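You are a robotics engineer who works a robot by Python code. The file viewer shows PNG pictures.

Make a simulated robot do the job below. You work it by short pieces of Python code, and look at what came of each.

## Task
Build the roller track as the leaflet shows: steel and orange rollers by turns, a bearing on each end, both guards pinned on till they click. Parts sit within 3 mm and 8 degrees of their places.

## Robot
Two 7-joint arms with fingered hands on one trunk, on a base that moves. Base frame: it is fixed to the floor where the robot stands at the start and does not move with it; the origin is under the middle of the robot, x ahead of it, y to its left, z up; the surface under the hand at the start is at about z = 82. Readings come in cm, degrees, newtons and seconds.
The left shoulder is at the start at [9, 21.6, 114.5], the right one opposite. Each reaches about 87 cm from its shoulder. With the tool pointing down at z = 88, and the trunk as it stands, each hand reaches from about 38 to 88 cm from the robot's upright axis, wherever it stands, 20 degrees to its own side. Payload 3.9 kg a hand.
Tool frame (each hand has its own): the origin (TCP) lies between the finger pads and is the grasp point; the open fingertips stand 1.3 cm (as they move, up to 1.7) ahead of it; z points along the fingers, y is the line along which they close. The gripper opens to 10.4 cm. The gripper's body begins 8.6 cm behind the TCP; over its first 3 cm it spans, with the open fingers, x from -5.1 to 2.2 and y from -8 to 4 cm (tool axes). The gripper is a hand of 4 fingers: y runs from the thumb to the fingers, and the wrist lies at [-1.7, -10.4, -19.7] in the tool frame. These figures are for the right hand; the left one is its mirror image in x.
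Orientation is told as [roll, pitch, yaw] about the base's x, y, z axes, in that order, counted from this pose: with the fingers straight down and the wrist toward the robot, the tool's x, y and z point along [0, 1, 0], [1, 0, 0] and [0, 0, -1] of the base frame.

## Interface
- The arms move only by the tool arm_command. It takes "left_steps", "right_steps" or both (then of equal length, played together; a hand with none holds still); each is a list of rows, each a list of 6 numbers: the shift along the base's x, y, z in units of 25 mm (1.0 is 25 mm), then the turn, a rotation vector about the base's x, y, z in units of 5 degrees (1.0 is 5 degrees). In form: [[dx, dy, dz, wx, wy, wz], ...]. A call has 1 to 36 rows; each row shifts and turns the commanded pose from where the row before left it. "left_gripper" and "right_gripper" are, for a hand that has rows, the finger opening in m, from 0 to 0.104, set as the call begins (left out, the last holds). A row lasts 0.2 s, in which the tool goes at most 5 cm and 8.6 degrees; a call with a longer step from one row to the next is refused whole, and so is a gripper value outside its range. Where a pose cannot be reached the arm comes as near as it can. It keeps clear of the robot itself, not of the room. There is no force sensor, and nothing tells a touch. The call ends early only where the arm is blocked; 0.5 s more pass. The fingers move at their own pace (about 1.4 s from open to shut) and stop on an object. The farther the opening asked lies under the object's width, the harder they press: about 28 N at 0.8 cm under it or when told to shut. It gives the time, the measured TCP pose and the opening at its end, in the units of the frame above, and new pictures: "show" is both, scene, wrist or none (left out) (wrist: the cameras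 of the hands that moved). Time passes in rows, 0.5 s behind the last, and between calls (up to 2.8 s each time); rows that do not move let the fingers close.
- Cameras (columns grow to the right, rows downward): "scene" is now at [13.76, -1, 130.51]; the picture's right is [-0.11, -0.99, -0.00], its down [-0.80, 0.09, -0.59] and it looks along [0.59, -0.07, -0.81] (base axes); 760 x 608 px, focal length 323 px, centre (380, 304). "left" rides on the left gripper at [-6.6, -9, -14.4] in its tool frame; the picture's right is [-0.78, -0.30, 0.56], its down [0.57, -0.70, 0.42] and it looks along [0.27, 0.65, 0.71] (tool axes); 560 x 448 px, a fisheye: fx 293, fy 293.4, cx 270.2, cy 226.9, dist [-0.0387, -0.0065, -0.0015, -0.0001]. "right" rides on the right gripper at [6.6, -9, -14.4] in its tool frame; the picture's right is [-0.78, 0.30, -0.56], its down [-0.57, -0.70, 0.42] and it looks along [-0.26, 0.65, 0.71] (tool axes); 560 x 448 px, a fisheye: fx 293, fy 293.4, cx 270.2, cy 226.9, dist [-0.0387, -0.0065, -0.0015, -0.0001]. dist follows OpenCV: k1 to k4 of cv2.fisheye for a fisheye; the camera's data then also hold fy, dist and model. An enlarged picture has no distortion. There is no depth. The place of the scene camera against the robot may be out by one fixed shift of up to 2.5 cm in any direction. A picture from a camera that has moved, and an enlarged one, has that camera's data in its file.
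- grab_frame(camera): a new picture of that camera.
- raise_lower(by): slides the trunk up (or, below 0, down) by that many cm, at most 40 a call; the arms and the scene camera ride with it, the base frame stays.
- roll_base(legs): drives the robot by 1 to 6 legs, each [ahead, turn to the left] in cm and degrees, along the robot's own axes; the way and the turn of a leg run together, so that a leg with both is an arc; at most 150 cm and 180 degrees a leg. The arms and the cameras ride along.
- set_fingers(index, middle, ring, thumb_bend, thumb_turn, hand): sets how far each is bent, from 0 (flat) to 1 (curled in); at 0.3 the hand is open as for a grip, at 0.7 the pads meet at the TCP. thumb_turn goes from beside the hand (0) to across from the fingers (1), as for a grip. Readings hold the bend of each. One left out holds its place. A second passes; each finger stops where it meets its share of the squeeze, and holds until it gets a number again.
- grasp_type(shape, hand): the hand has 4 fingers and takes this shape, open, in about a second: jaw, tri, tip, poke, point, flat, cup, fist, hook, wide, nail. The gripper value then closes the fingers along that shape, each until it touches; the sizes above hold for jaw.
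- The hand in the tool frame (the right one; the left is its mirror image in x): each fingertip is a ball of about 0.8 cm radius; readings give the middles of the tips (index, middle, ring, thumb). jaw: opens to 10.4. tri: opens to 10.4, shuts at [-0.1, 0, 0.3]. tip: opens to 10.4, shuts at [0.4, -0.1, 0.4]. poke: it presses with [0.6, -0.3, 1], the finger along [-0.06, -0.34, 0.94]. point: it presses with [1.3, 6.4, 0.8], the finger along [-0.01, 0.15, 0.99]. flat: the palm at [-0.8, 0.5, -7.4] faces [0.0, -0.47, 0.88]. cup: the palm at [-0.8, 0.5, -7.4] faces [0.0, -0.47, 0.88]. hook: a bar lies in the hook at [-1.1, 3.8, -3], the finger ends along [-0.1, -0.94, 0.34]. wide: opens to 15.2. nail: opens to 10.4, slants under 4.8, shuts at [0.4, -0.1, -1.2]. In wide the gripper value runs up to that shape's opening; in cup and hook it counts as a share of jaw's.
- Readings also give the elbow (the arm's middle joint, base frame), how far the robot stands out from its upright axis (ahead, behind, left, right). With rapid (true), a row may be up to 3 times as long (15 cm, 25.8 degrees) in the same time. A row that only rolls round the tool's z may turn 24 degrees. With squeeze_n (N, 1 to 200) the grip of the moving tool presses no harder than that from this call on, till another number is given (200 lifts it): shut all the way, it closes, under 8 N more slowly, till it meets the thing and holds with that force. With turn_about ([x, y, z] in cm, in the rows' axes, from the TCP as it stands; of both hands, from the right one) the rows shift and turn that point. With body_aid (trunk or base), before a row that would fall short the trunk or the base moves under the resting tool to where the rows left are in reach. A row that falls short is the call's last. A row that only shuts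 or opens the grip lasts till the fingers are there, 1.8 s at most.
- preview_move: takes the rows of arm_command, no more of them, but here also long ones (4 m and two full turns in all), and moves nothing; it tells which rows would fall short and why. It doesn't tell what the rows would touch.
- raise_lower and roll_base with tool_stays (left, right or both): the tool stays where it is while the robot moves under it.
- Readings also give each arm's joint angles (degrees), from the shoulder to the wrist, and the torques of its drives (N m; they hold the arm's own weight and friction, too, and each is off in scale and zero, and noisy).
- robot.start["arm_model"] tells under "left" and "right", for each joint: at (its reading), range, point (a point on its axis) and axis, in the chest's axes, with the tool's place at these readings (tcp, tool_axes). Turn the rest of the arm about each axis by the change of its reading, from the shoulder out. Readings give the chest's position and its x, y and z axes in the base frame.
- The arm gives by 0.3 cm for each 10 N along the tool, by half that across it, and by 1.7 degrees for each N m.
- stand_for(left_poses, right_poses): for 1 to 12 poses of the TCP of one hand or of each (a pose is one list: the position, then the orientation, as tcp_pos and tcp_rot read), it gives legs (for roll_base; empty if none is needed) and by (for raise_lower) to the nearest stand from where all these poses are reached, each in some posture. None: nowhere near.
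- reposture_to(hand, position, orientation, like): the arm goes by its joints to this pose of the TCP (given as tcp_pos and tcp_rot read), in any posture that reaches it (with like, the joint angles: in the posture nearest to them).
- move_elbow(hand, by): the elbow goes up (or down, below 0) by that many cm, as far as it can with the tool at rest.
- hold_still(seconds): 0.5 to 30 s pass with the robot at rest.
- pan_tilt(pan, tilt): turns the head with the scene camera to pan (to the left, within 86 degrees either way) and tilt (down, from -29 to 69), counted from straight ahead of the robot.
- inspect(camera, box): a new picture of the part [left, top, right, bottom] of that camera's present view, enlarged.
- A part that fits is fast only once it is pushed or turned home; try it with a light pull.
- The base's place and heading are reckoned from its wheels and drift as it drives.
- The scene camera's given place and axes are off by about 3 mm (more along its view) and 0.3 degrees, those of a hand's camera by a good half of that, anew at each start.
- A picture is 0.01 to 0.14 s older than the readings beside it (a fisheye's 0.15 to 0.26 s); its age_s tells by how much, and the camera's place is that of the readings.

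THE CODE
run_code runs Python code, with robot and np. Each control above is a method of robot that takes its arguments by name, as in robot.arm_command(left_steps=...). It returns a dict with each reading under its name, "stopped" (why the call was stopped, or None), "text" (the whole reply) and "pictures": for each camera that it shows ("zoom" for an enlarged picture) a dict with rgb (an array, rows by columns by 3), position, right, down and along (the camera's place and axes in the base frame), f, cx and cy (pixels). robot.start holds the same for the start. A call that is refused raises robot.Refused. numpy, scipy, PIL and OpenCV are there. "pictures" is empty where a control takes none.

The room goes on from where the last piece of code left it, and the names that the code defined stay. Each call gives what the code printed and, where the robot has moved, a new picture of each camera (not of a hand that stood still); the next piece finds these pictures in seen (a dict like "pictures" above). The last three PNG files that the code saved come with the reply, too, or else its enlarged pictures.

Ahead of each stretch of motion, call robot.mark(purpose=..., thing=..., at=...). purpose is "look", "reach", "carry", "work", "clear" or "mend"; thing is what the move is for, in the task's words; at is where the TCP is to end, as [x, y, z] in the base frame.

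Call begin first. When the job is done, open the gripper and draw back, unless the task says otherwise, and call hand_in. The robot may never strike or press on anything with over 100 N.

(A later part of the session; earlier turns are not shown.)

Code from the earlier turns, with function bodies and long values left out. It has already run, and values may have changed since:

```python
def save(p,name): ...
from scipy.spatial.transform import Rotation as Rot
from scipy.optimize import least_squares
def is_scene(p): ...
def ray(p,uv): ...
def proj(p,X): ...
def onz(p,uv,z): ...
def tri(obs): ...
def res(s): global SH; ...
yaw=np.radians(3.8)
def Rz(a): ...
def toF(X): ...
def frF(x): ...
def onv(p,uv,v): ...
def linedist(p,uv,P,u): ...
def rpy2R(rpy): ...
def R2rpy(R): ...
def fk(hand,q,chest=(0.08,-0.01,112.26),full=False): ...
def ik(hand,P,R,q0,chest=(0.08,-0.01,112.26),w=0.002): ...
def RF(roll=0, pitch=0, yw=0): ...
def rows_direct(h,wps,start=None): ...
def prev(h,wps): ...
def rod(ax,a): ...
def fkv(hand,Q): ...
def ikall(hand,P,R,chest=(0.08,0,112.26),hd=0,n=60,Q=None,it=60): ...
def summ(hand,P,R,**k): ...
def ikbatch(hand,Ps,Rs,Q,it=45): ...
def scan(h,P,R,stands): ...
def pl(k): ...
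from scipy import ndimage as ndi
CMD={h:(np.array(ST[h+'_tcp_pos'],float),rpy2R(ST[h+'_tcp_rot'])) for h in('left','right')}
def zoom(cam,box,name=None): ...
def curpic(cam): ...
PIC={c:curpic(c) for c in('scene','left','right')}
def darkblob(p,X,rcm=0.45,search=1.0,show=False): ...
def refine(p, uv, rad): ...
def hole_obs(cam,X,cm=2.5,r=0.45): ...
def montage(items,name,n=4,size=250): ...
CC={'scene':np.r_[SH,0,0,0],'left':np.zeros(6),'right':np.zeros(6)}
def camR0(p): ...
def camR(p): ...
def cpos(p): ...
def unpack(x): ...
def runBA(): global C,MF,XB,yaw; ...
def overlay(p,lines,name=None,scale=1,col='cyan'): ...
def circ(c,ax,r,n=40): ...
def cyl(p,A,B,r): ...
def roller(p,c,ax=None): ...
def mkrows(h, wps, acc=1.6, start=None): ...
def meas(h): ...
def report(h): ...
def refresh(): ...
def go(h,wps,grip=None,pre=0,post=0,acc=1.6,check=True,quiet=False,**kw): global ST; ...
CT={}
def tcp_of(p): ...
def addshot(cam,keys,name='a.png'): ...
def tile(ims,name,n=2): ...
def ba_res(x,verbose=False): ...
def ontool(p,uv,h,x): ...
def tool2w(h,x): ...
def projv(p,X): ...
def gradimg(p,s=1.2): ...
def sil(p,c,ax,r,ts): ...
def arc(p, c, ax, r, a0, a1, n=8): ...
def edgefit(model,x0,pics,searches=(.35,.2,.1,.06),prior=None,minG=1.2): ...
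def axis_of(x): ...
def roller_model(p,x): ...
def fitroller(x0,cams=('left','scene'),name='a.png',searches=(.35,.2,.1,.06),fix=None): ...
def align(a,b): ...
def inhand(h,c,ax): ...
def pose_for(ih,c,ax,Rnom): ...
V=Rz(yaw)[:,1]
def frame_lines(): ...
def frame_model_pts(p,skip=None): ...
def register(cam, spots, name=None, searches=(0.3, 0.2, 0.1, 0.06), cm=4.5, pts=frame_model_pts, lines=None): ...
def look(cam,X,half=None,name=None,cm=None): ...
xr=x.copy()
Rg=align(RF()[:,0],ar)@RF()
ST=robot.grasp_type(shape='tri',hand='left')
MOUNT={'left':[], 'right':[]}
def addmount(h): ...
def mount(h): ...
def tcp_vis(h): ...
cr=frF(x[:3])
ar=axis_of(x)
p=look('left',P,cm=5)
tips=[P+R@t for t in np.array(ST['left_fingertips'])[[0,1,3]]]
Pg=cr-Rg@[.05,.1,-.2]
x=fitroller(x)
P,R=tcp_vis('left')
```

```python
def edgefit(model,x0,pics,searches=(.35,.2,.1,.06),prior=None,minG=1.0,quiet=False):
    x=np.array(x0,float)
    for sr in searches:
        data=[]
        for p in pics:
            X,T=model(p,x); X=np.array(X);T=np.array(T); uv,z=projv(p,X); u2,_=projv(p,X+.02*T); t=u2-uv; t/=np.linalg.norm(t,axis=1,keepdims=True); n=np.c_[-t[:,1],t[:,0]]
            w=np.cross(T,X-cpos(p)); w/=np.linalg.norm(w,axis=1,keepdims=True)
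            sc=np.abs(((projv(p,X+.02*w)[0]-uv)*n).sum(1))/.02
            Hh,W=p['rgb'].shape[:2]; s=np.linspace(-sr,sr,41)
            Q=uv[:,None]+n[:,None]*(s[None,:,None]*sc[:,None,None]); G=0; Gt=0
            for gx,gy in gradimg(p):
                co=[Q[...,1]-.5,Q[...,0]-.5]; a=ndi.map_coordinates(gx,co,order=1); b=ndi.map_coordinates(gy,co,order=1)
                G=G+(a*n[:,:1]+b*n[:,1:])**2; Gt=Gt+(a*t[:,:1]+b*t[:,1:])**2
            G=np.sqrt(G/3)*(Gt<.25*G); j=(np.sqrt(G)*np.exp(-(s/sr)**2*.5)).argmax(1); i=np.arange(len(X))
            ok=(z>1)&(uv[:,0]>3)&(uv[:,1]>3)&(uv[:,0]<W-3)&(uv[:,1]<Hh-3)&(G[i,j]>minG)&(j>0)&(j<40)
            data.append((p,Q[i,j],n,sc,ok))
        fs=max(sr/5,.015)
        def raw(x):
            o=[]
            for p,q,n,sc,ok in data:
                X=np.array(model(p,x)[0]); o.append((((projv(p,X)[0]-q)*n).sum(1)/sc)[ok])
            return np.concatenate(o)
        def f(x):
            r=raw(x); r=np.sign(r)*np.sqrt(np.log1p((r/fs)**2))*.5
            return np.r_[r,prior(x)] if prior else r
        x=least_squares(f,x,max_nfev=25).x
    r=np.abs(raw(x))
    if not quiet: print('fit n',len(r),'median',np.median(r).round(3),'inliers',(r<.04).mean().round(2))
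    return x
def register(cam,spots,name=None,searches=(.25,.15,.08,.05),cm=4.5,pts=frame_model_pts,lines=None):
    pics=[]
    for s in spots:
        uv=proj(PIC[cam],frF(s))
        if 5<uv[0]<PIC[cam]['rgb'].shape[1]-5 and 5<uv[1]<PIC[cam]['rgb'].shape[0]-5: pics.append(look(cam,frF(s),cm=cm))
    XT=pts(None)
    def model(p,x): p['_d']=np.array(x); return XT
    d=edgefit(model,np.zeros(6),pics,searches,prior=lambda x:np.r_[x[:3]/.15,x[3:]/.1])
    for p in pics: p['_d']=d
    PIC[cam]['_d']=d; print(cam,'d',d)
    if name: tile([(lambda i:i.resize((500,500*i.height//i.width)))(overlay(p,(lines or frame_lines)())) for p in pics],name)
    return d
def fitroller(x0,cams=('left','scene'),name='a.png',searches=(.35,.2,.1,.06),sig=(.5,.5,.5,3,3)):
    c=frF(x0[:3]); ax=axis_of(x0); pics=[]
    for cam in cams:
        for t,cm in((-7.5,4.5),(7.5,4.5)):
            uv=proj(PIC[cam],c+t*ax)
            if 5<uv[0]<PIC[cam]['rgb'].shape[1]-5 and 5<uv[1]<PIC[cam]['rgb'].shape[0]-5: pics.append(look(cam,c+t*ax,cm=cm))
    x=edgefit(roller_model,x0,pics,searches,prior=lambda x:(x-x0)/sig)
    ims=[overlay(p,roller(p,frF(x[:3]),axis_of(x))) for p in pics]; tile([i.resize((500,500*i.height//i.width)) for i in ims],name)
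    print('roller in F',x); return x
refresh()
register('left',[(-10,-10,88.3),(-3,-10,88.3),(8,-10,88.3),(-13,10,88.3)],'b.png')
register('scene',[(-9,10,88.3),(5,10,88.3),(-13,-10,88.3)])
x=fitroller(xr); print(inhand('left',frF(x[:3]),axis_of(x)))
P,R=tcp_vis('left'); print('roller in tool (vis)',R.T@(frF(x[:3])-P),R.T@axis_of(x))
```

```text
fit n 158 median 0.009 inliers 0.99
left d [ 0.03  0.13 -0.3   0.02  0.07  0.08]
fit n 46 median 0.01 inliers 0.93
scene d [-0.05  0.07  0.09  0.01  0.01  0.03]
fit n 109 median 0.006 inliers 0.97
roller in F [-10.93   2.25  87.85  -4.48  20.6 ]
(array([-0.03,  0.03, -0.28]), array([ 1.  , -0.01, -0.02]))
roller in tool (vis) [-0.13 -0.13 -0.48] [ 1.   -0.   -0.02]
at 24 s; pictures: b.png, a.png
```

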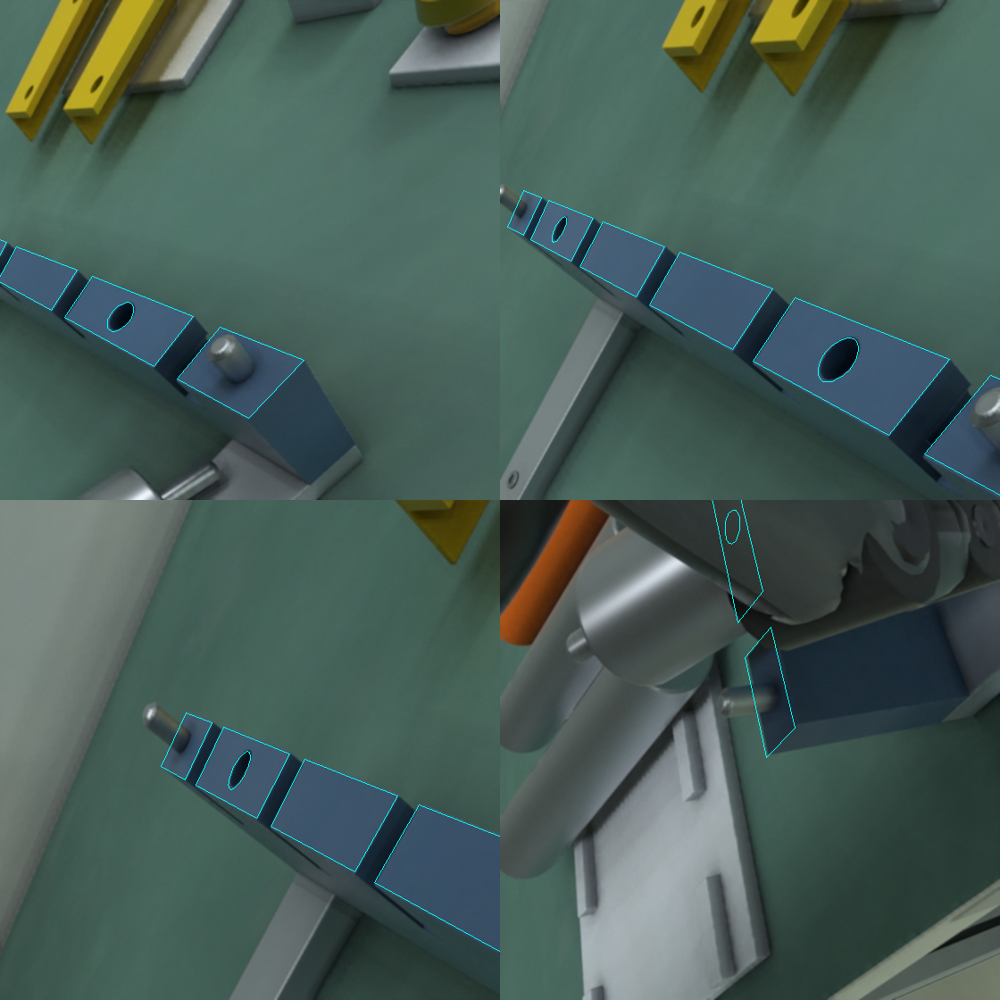

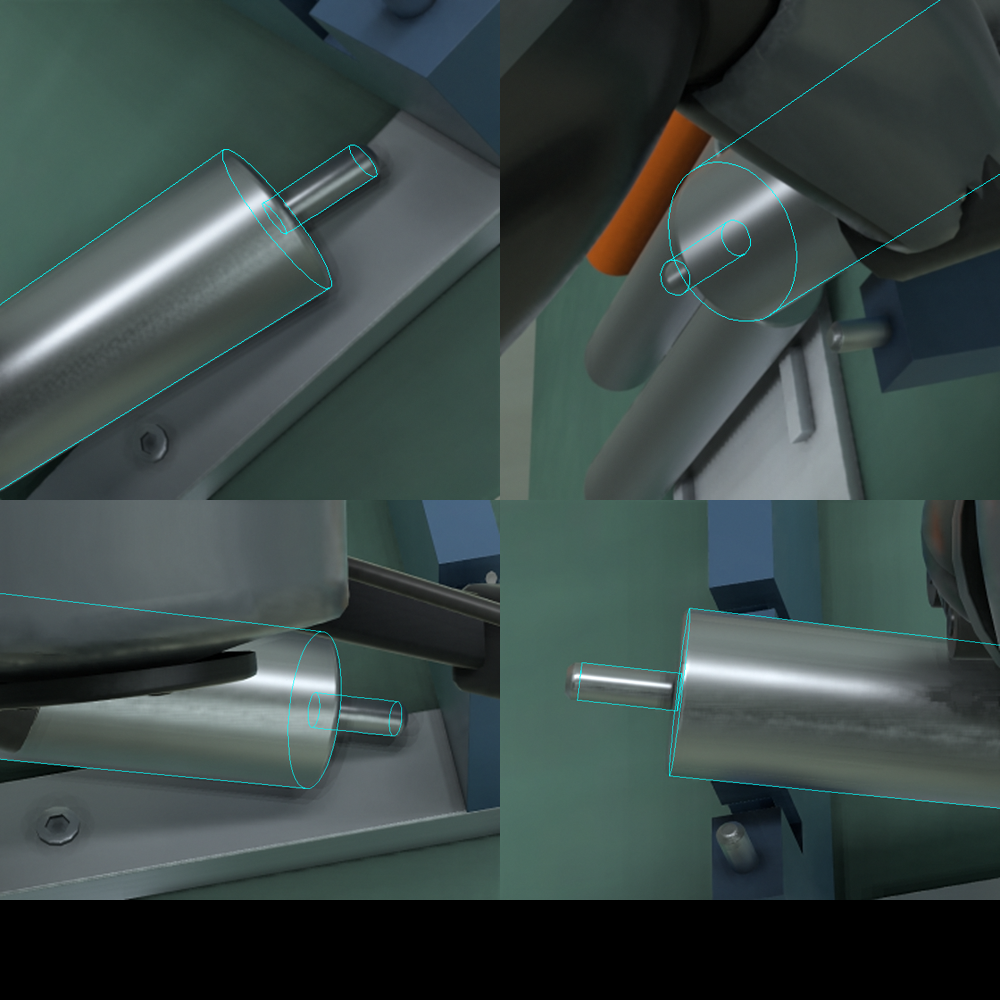

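```python
IH=inhand('left',frF(x[:3]),axis_of(x))
robot.mark(purpose='carry',thing='first steel roller',at=pose_for(IH,frF([-11.2,0,86.75]),V,RF())[0].tolist())
go('left',[(*pose_for(IH,frF([-11,2.25,91.2]),axis_of([0,0,0,-2,10]),RF()),1.8,2),(*pose_for(IH,frF([-11.2,0,90.8]),V,RF()),1.8)],acc=1.0)
def meas_roller(u,z,spotsL=None,spotsS=None,x0=None):
    refresh()
    register('left',spotsL or [(max(u,-10),-10,88.3),(min(u+7,11),-10,88.3),(8,-10,88.3),(u-2,10,88.3)])
    register('scene',spotsS or [(-9,10,88.3),(5,10,88.3),(-10,-10,88.3),(7,-10,88.3)])
    x=fitroller(np.array([u,0,z,0,0.]) if x0 is None else x0,searches=(.6,.35,.2,.1,.06)); print('in hand',inhand('left',frF(x[:3]),axis_of(x)))
    return x
x=meas_roller(-11.2,90.8)
```

```text
left F [-11.27   0.    90.76] err [-0.04 -0.02  0.24] [0.18 0.1  0.36] w 2.55 stop None t 26.8
  q [70.8, 54.6, -73.2, 117.8, -134.7, 80.2, -92.0] tq [11.2, 4.19, 8.54, 0.25, -0.3, -0.16, 0.15] 
  tips [[-0.93, 1.97, 0.46], [1.11, 2.15, 0.39], [2.97, -0.57, -6.35], [0.03, -2.33, 0.29]] bend [0.6, 0.6, 1.0, 0.6, 1.0]
fit n 114 median 0.006 inliers 0.99
left d [ 0.19 -0.    0.02  0.06  0.09  0.04]
fit n 70 median 0.009 inliers 0.94
scene d [0.   0.05 0.11 0.03 0.06 0.02]
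fit n 100 median 0.007 inliers 0.92
roller in F [-11.16  -0.04  90.76   0.22   1.04]
in hand (array([-0.06,  0.08, -0.24]), array([ 1.  , -0.01, -0.04]))
at 27 s; pictures: scene, left, a.png
```

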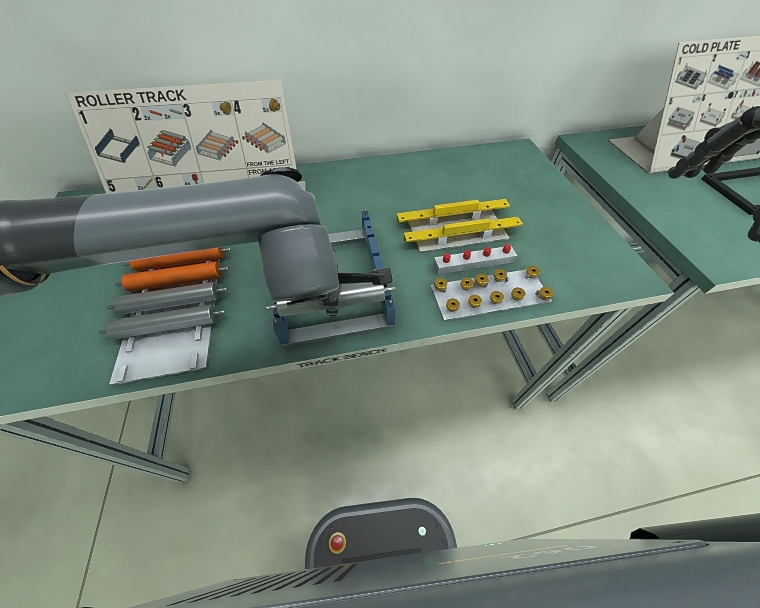

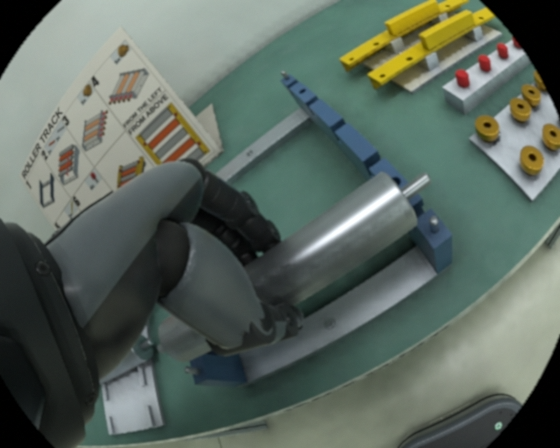

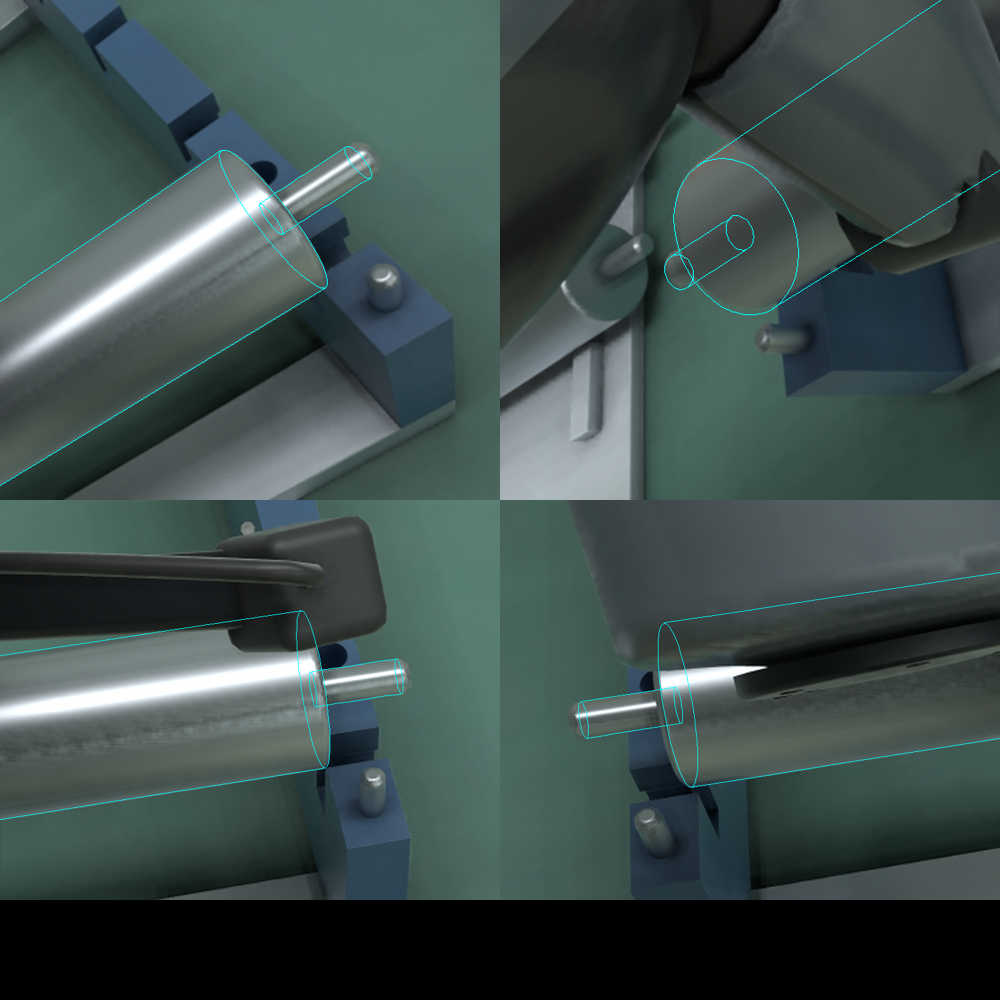

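```python
IH=inhand('left',frF(x[:3]),axis_of(x))
go('left',[(*pose_for(IH,frF([-11.2,0,90.3]),V,RF()),1,.3),(*pose_for(IH,frF([-11.2,0,87.9]),V,RF()),.8)],acc=.8)
x=meas_roller(-11.2,87.9)
```

```text
left F [-11.39   0.    87.59] err [-0.11 -0.05 -0.07] [0.03 0.11 0.18] w 2.58 stop None t 28.1
  q [68.0, 54.0, -75.3, 116.9, -138.6, 76.8, -90.6] tq [11.17, 3.62, 8.44, 1.04, -0.11, -0.33, 0.1] 
  tips [[-0.93, 1.97, 0.46], [1.09, 2.13, 0.4], [3.02, -0.39, -6.4], [-0.1, -2.33, 0.15]] bend [0.6, 0.61, 1.0, 0.6, 1.0]
fit n 149 median 0.008 inliers 0.97
left d [0.12 0.14 0.23 0.06 0.04 0.07]
fit n 70 median 0.01 inliers 0.96
scene d [0.02 0.01 0.06 0.06 0.03 0.01]
fit n 70 median 0.016 inliers 0.87
roller in F [-11.35   0.02  88.26  -0.42   0.3 ]
in hand (array([-0.05, -0.08, -0.6 ]), array([ 1.  , -0.  , -0.04]))
at 28 s; pictures: scene, left, a.png
```

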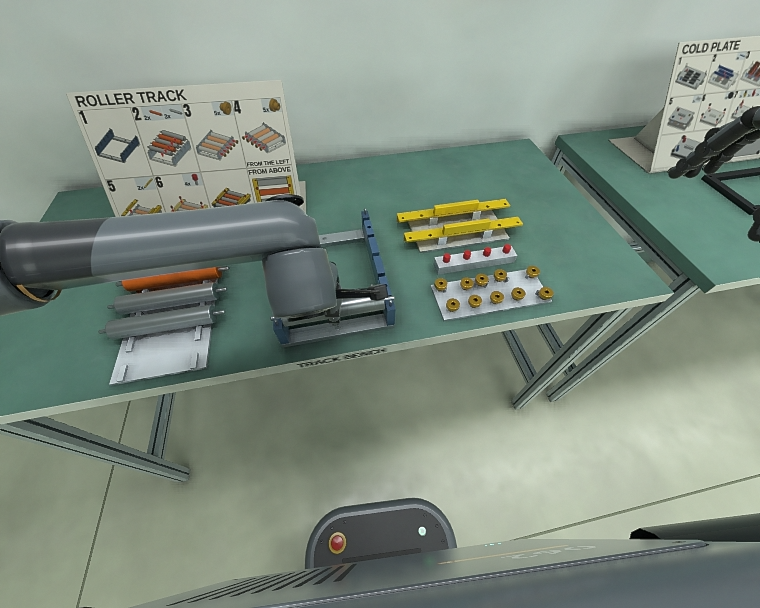

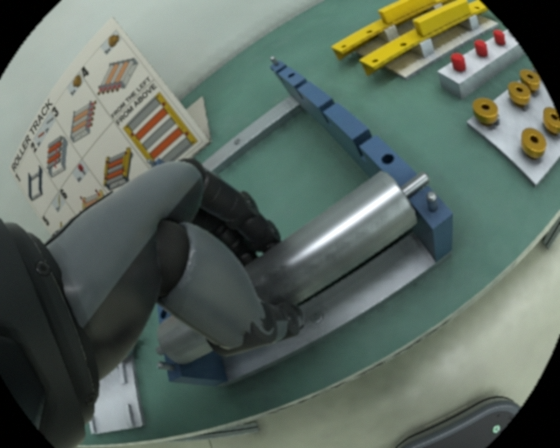

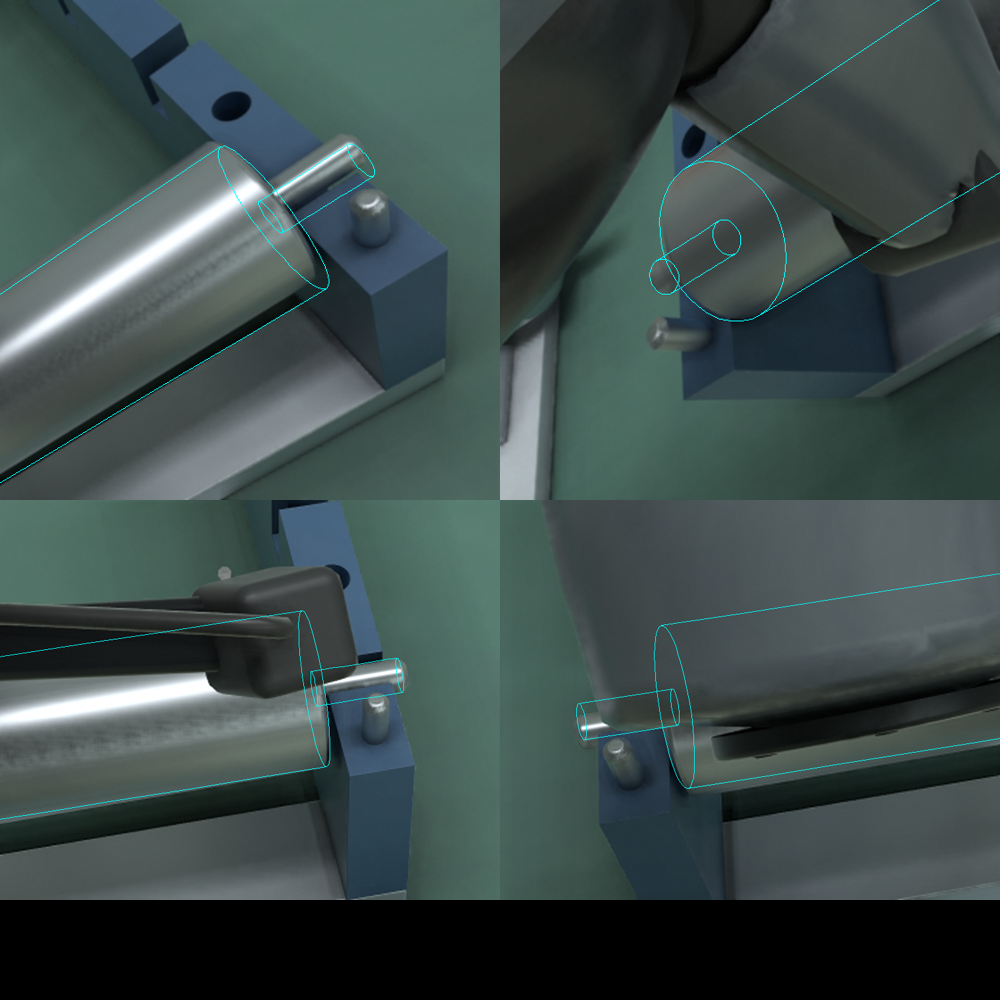

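```python
go('left',[(*pose_for(IH,frF([-11.2,0,86.7]),V,RF()),.7)],acc=.8)
robot.mark(purpose='clear',thing='first steel roller',at=frF([-10,2,93]).tolist())
go('left',[],grip=4.3,post=1)
x=meas_roller(-11.2,86.7)
```

```text
left F [-11.22  -0.05  86.43] err [ 0.06 -0.11 -0.03] [0.03 0.11 0.18] w 2.57 stop None t 29.0
  q [67.2, 53.3, -76.1, 116.0, -139.9, 76.1, -90.2] tq [10.81, 3.31, 8.37, 0.91, -0.23, -0.27, 0.08] 
  tips [[-0.93, 1.97, 0.46], [1.09, 2.13, 0.4], [3.02, -0.39, -6.4], [-0.1, -2.33, 0.15]] bend [0.6, 0.61, 1.0, 0.6, 1.0]
left F [-11.25  -0.05  86.38] err [ 0.03 -0.1  -0.08] [0.02 0.01 0.18] w 4.27 stop None t 30.4
  q [67.2, 53.2, -76.1, 116.0, -140.0, 76.0, -90.1] tq [9.99, 4.14, 7.29, 0.39, -0.09, -0.18, 0.09] 
  tips [[-0.9, 3.0, 0.46], [1.06, 2.92, 0.33], [3.04, -0.72, -5.49], [0.0, -3.1, 0.35]] bend [0.53, 0.54, 0.96, 0.53, 1.0]
fit n 159 median 0.007 inliers 0.99
left d [-0.    0.07 -0.14  0.06  0.15  0.03]
fit n 68 median 0.008 inliers 0.96
scene d [0.01 0.04 0.1  0.04 0.05 0.01]
fit n 77 median 0.009 inliers 0.99
roller in F [-11.29   0.    86.71   0.22   0.43]
in hand (array([-0.06, -0.01, -0.25]), array([ 1.  , -0.01, -0.05]))
at 30 s; pictures: scene, left, a.png
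```

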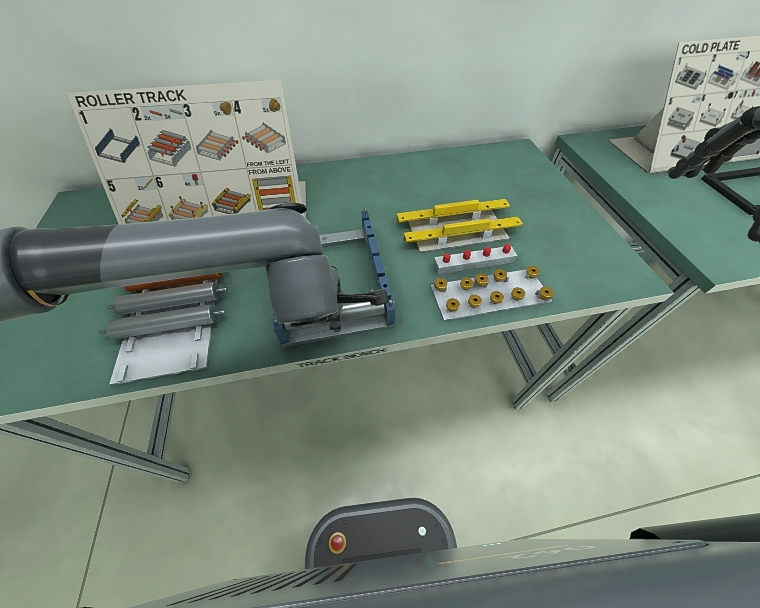

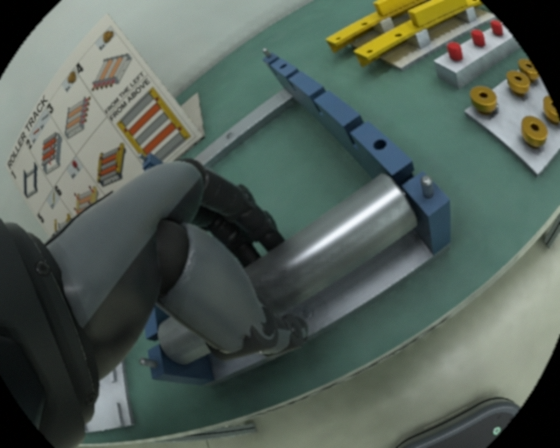

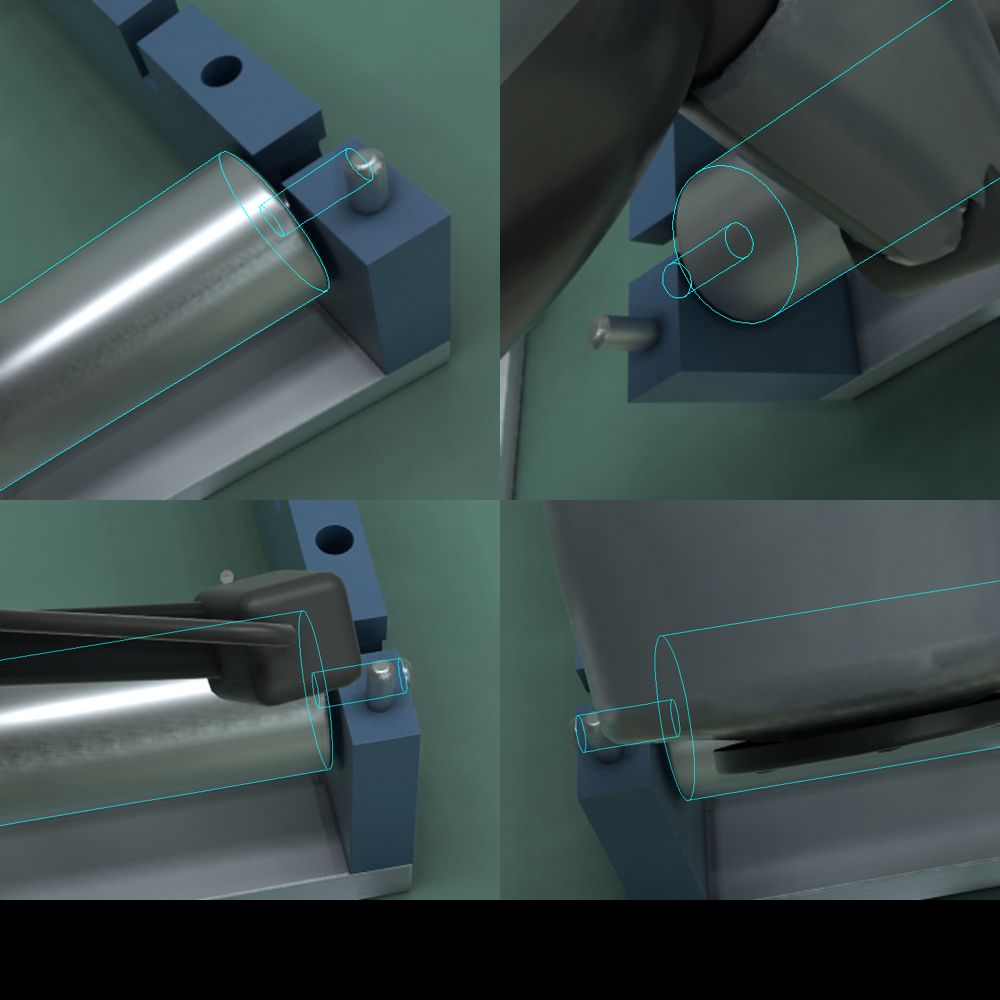

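```python
def pick_pose(c,pitch,zt=-.05,yt=-.05,ax=None):
    R=RF(0,pitch,0)
    if ax is not None: R=align(R[:,0],ax)@R
    return np.array(c)-R@[.05,yt,zt],R
Pg,Rg=pick_pose(frF([11.88,31.9,84.4]),7)
robot.mark(purpose='reach',thing='first orange roller',at=Pg.tolist())
P0,R0_=CMD['left']
go('left',[(P0+[0,0,6.5],R0_,2.5,3),(Pg+[0,0,8.5],Rg,4.5,3),(Pg+[0,0,4],Rg,2.5)],grip=4.0)
def as_cmd(h):
    # express this hand camera's pose through the commanded tool pose
    p=PIC[h]; t,Rc=mount(h); P,R=CMD[h]; p.pop('_d',None)
    p['_d']=np.r_[P+R@t-cpos(p),np.degrees(Rot.from_matrix(R@Rc@camR(p).T).as_rotvec())]; return p['_d']
refresh(); addmount('left'); print(as_cmd('left'))
x=fitroller(np.array([11.88,31.9,84.4,0,0]),cams=('left',),sig=(.3,.3,.3,.2,.2))
```

```text
left F [11.84 31.92 88.41] err [-0.09  0.07  0.07] [ 0.3  -0.1   0.08] w 4.03 stop None t 34.1
  q [59.4, 66.1, -66.4, 57.7, -94.7, 48.3, -169.2] tq [12.7, 9.13, 7.01, -1.47, 0.58, -0.63, 0.09] 
  tips [[-0.95, 2.76, 0.35], [1.11, 2.87, 0.38], [3.05, -0.7, -5.4], [0.02, -2.77, 0.33]] bend [0.55, 0.55, 0.95, 0.55, 1.0]
[ 0.07  0.13 -0.06 -0.22  0.15 -0.1 ]
fit n 47 median 0.009 inliers 1.0
roller in F [11.92 31.74 84.44  0.05 -0.05]
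at 34 s; pictures: scene, left, a.png
```

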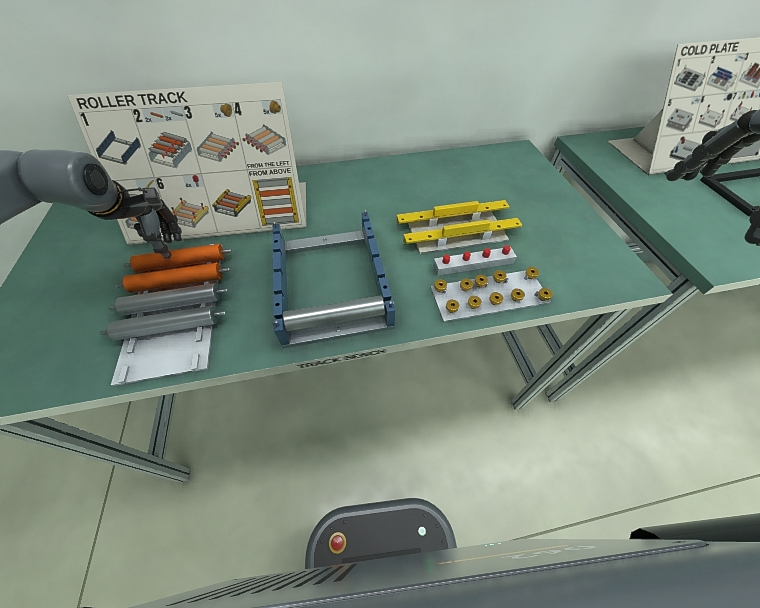

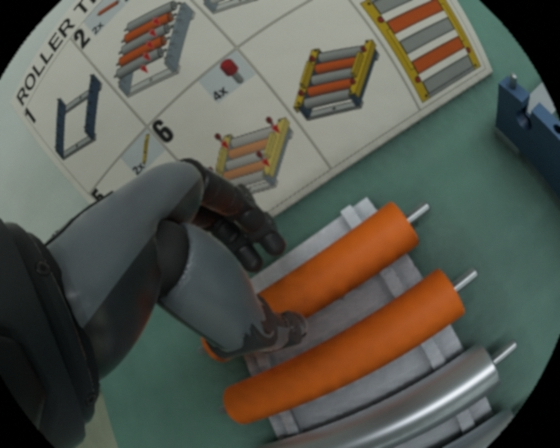

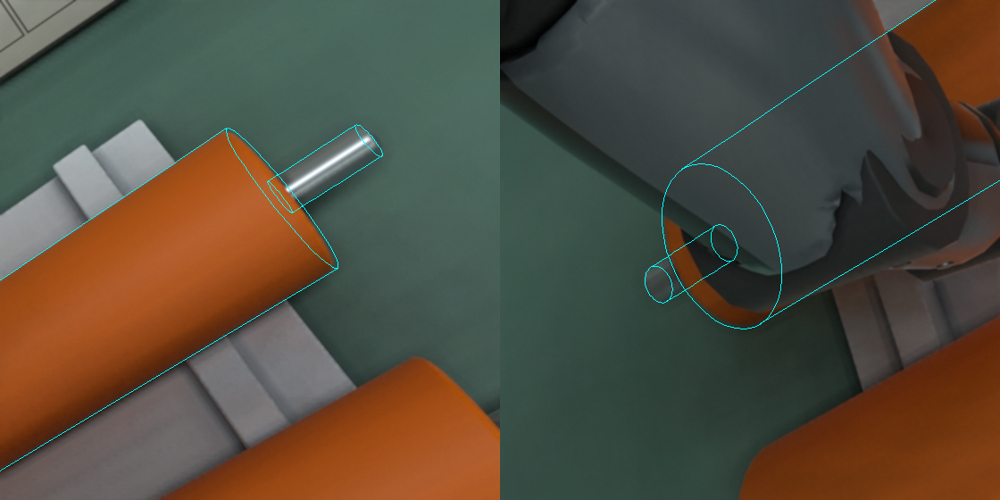

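```python
cr=frF([11.92,31.82,84.42]); Pg,Rg=pick_pose(cr,7)
go('left',[(Pg,Rg,1.5)])
e=meas('left')[0]-CMD['left'][0]
if abs(e[2])<.25:
    go('left',[],grip=0,post=1,squeeze_n=20)
refresh(); as_cmd('left')
x=fitroller(np.r_[toF(cr),0,0],cams=('left',),sig=(.3,.3,.3,1,1)); print(inhand('left',frF(x[:3]),axis_of(x)))
```

```text
left F [12.12 31.78 84.35] err [ 0.16  0.01 -0.01] [ 0.3  -0.1   0.08] w 4.03 stop None t 35.3
  q [57.0, 62.1, -66.9, 53.2, -94.9, 44.6, -170.7] tq [13.24, 9.51, 6.9, -1.18, 0.54, -0.62, 0.1] 
  tips [[-0.95, 2.76, 0.35], [1.11, 2.87, 0.38], [3.05, -0.7, -5.4], [0.02, -2.77, 0.33]] bend [0.55, 0.55, 0.95, 0.55, 1.0]
left F [12.01 31.75 84.4 ] err [ 0.04 -0.02  0.04] [ 0.3  -0.1   0.08] w 3.24 stop None t 36.2
  q [57.0, 62.1, -67.0, 53.2, -94.9, 44.6, -170.7] tq [12.66, 9.57, 6.83, -1.2, 0.73, -0.63, 0.11] 
  tips [[-0.84, 2.34, 0.41], [1.13, 2.33, 0.39], [3.02, -0.75, -5.64], [0.01, -2.45, 0.28]] bend [0.58, 0.58, 0.96, 0.57, 1.0]
fit n 49 median 0.004 inliers 1.0
roller in F [11.83 31.78 84.48  0.15  0.4 ]
(array([ 0.01, -0.14, -0.1 ]), array([ 1.  , -0.  , -0.01]))
at 36 s; pictures: scene, left, a.png
```

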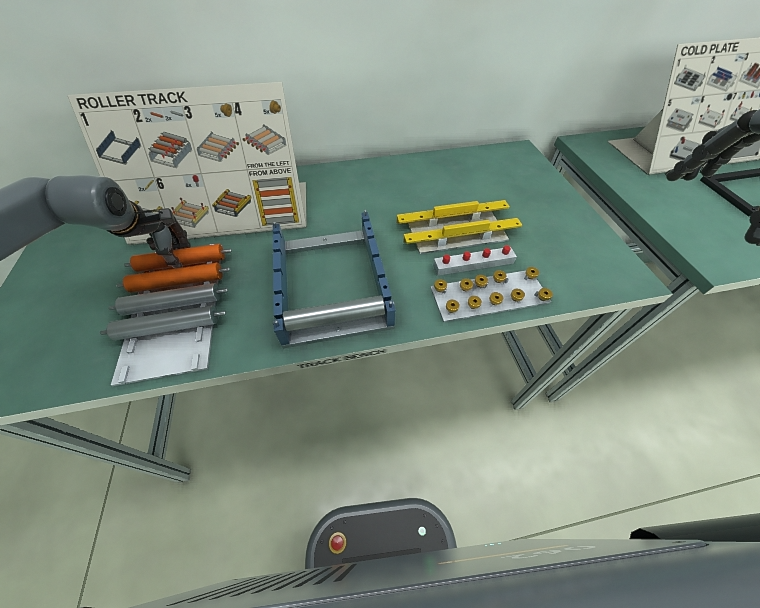

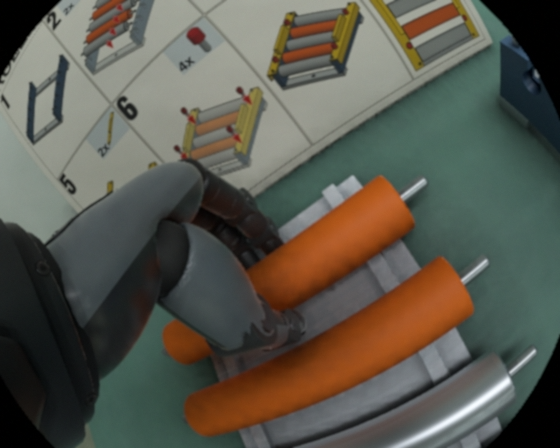

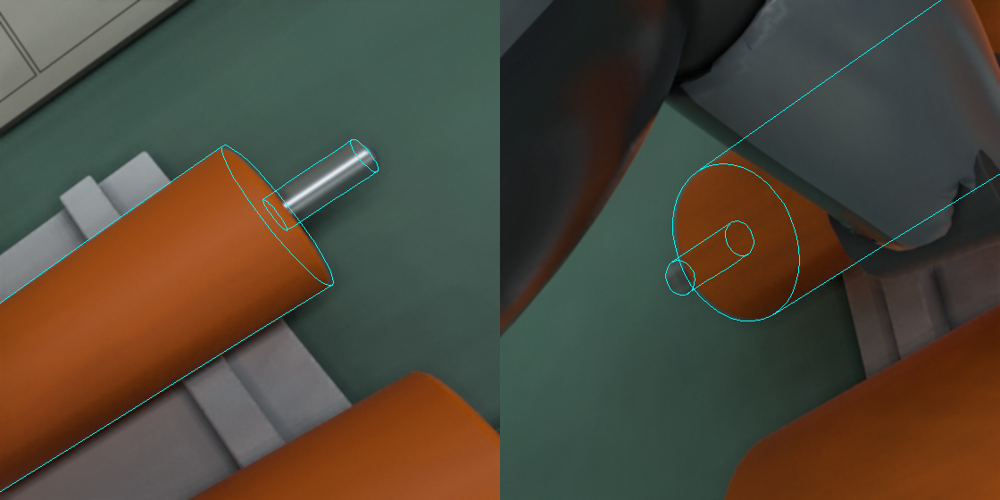

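```python
IH=inhand('left',frF(x[:3]),axis_of(x))
def carry_roller(c0,u,pitch=15):
    Rn=RF(0,pitch,0); P0,R0_=CMD['left']
    robot.mark(purpose='carry',thing=THING,at=pose_for(IH,frF([u,0,86.7]),V,Rn)[0].tolist())
    go('left',[(P0+[0,0,2],R0_,1.2,1),(P0+[0,0,9],R0_,3.5,4),(*pose_for(IH,frF([u,0,93.4]),V,Rn),3.8,2.2),(*pose_for(IH,frF([u,0,90.7]),V,Rn),1.8)],acc=1.1,pre=1)
    return meas_roller(u,90.7)
THING='first orange roller'
x=carry_roller(cr,-5.6)
```

```text
left F [-5.45 -0.07 90.68] err [ 0.04 -0.06  0.11] [ 0.03 -0.3   0.21] w 2.82 stop None t 40.3
  q [73.7, 50.0, -73.5, 94.1, -114.7, 74.1, -111.8] tq [13.47, 4.17, 8.99, -1.2, 0.35, -0.41, 0.02] 
  tips [[-0.91, 2.18, 0.44], [1.14, 2.29, 0.36], [3.0, -0.45, -6.35], [0.01, -2.45, 0.28]] bend [0.59, 0.59, 1.0, 0.6, 1.0]
fit n 117 median 0.007 inliers 0.99
left d [-0.06  0.07  0.01  0.1   0.14  0.03]
fit n 118 median 0.008 inliers 0.93
scene d [-0.01  0.07  0.14 -0.    0.07  0.03]
fit n 115 median 0.003 inliers 0.97
roller in F [-5.46  0.07 90.69  1.09 -1.23]
in hand (array([ 0.08, -0.  , -0.12]), array([ 1.  , -0.02,  0.02]))
at 40 s; pictures: scene, left, a.png
```

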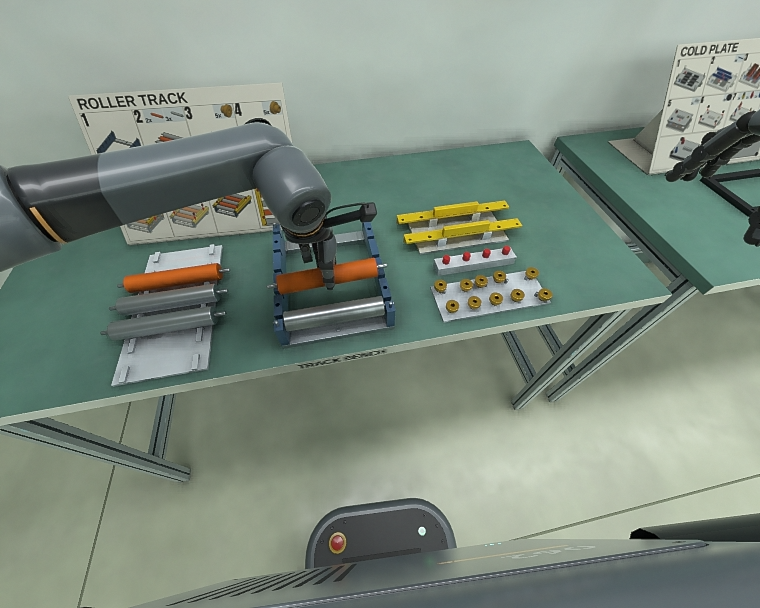

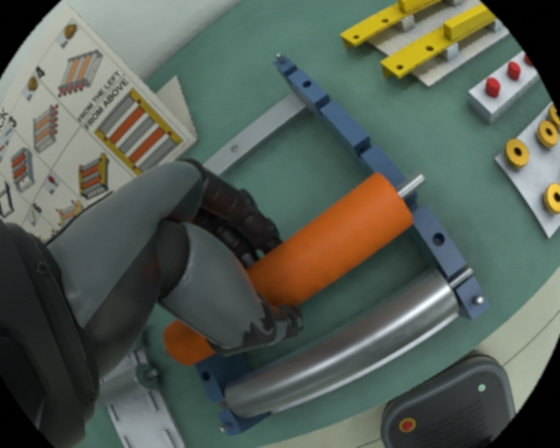

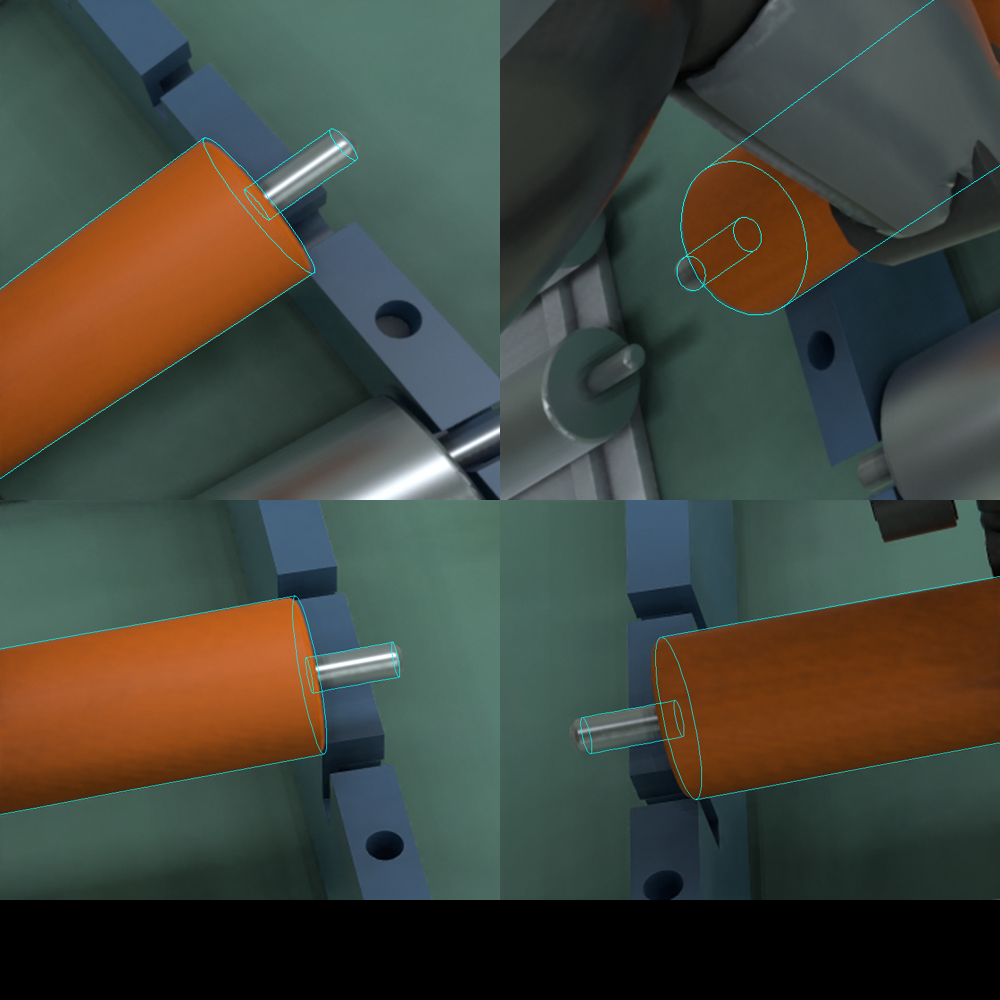

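```python
def seat_roller(x,u,pitch=15):
    global IH
    IH=inhand('left',frF(x[:3]),axis_of(x)); Rn=RF(0,pitch,0)
    go('left',[(*pose_for(IH,frF([u,0,90.35]),V,Rn),.6,.15),(*pose_for(IH,frF([u,0,86.7]),V,Rn),.8)],acc=.8)
    x=meas_roller(u,86.7)
    return x
x=seat_roller(x,-5.6)
```

```text
left F [-5.69 -0.25 86.69] err [-0.06 -0.17  0.11] [ 0.16 -0.01  0.34] w 2.83 stop None t 42.0
  q [71.7, 46.9, -76.2, 91.3, -117.8, 71.7, -111.9] tq [12.11, 5.16, 8.17, -0.79, 0.13, -0.25, 0.01] 
  tips [[-0.89, 2.08, 0.32], [1.12, 2.07, 0.35], [3.04, -0.34, -6.43], [0.01, -2.45, 0.28]] bend [0.6, 0.6, 1.0, 0.6, 1.0]
fit n 146 median 0.007 inliers 0.99
left d [0.07 0.06 0.08 0.09 0.09 0.07]
fit n 116 median 0.01 inliers 0.95
scene d [0.01 0.07 0.16 0.   0.09 0.02]
fit n 85 median 0.009 inliers 0.92
roller in F [-5.63 -0.11 86.81  0.8   0.9 ]
in hand (array([-0.03, -0.06, -0.22]), array([ 1.  , -0.03,  0.01]))
at 42 s; pictures: scene, left, a.png
```

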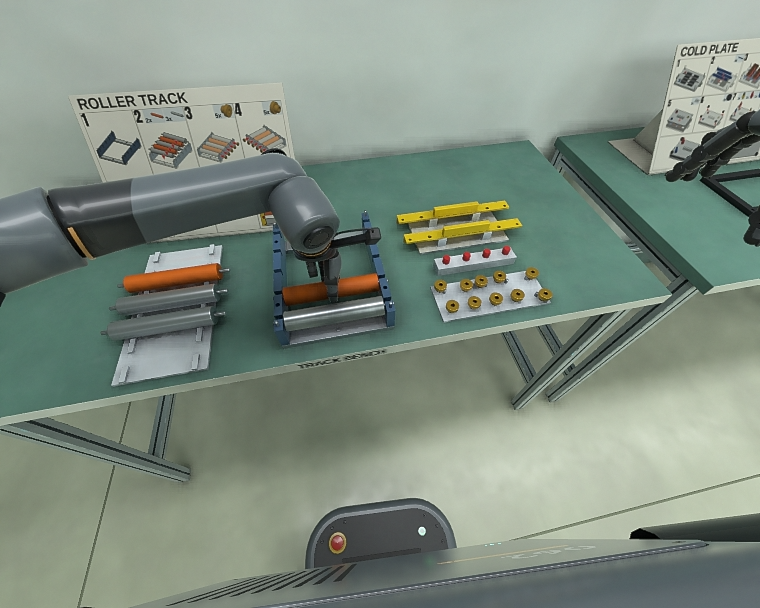

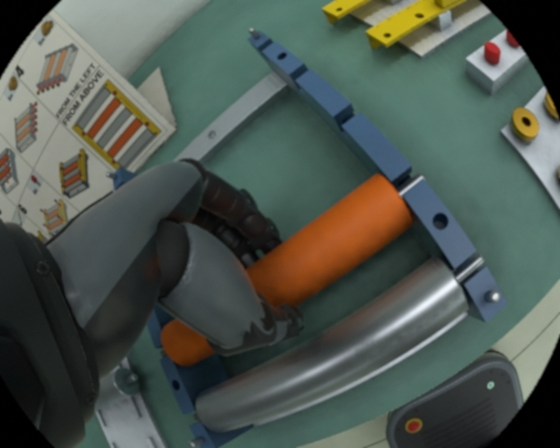

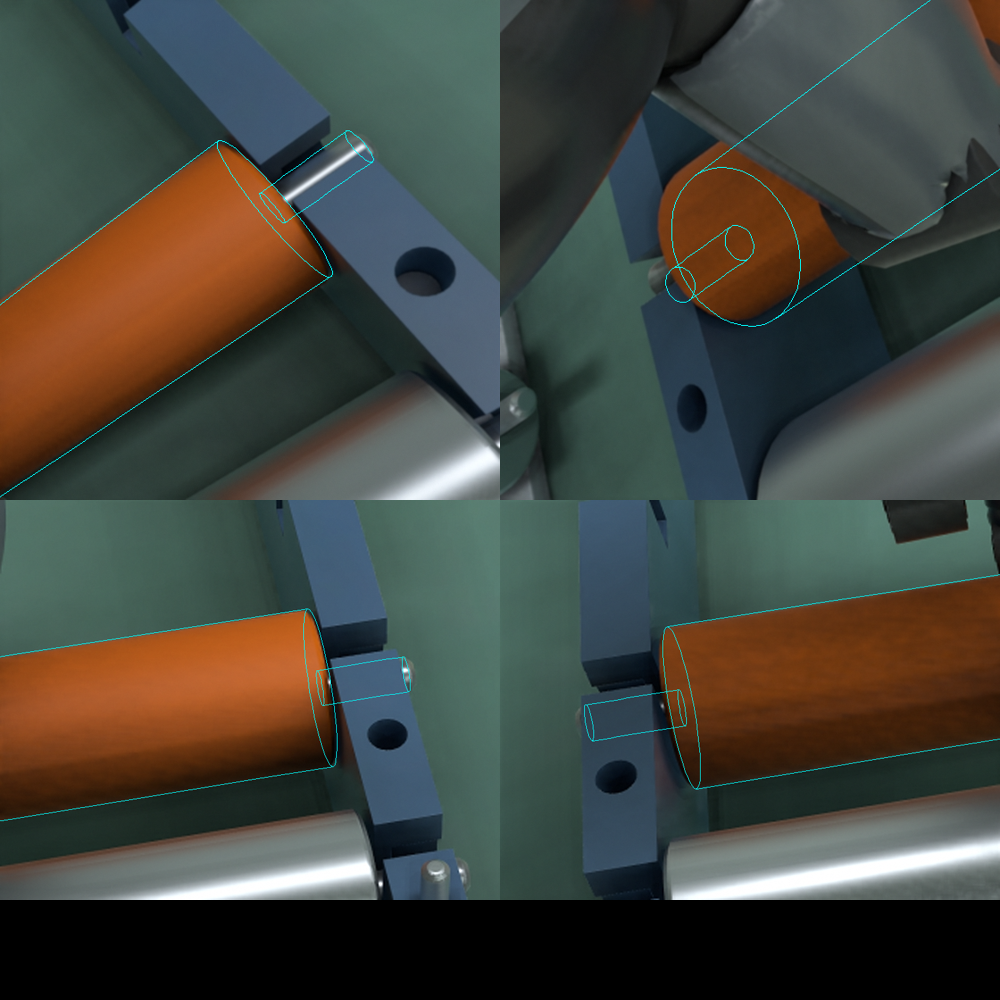

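```python
def next_roller(u,pitch,thing,zt=-.05):
    global THING,cr
    robot.mark(purpose='clear',thing=THING,at=(CMD['left'][0]+[0,0,6]).tolist())
    go('left',[],grip=3.95,post=1,quiet=True)
    THING=thing; Pg,Rg=pick_pose(frF([u,31.85,84.42]),pitch,zt)
    robot.mark(purpose='reach',thing=thing,at=Pg.tolist())
    P0,R0_=CMD['left']
    go('left',[(P0+[0,0,2.5],R0_,1.5,1),(P0+[0,0,6.8],R0_,3,3),(Pg+[0,0,8.5],Rg,4.5,3),(Pg+[0,0,4],Rg,2.5)])
    refresh(); addmount('left'); as_cmd('left')
    return fitroller(np.array([u,31.85,84.42,0,0]),cams=('left',),sig=(.2,.2,.15,.2,.2))
x=next_roller(-5.43,-15,'second steel roller',0)
```

```text
left F [-5.41 31.74 88.44] err [-0.03 -0.06  0.01] [0.19 0.2  0.36] w 3.91 stop None t 46.8
  q [50.0, 103.5, -74.5, 120.7, -152.8, 31.1, -96.3] tq [6.67, 8.32, 6.87, -1.88, -0.03, -0.16, 0.04] 
  tips [[-0.87, 2.65, 0.35], [1.1, 2.62, 0.47], [2.99, -0.64, -5.41], [0.03, -2.88, 0.32]] bend [0.55, 0.55, 0.95, 0.55, 1.0]
fit n 53 median 0.004 inliers 0.96
roller in F [-5.28 31.86 84.45 -0.2   0.11]
at 47 s; pictures: scene, left, a.png
```

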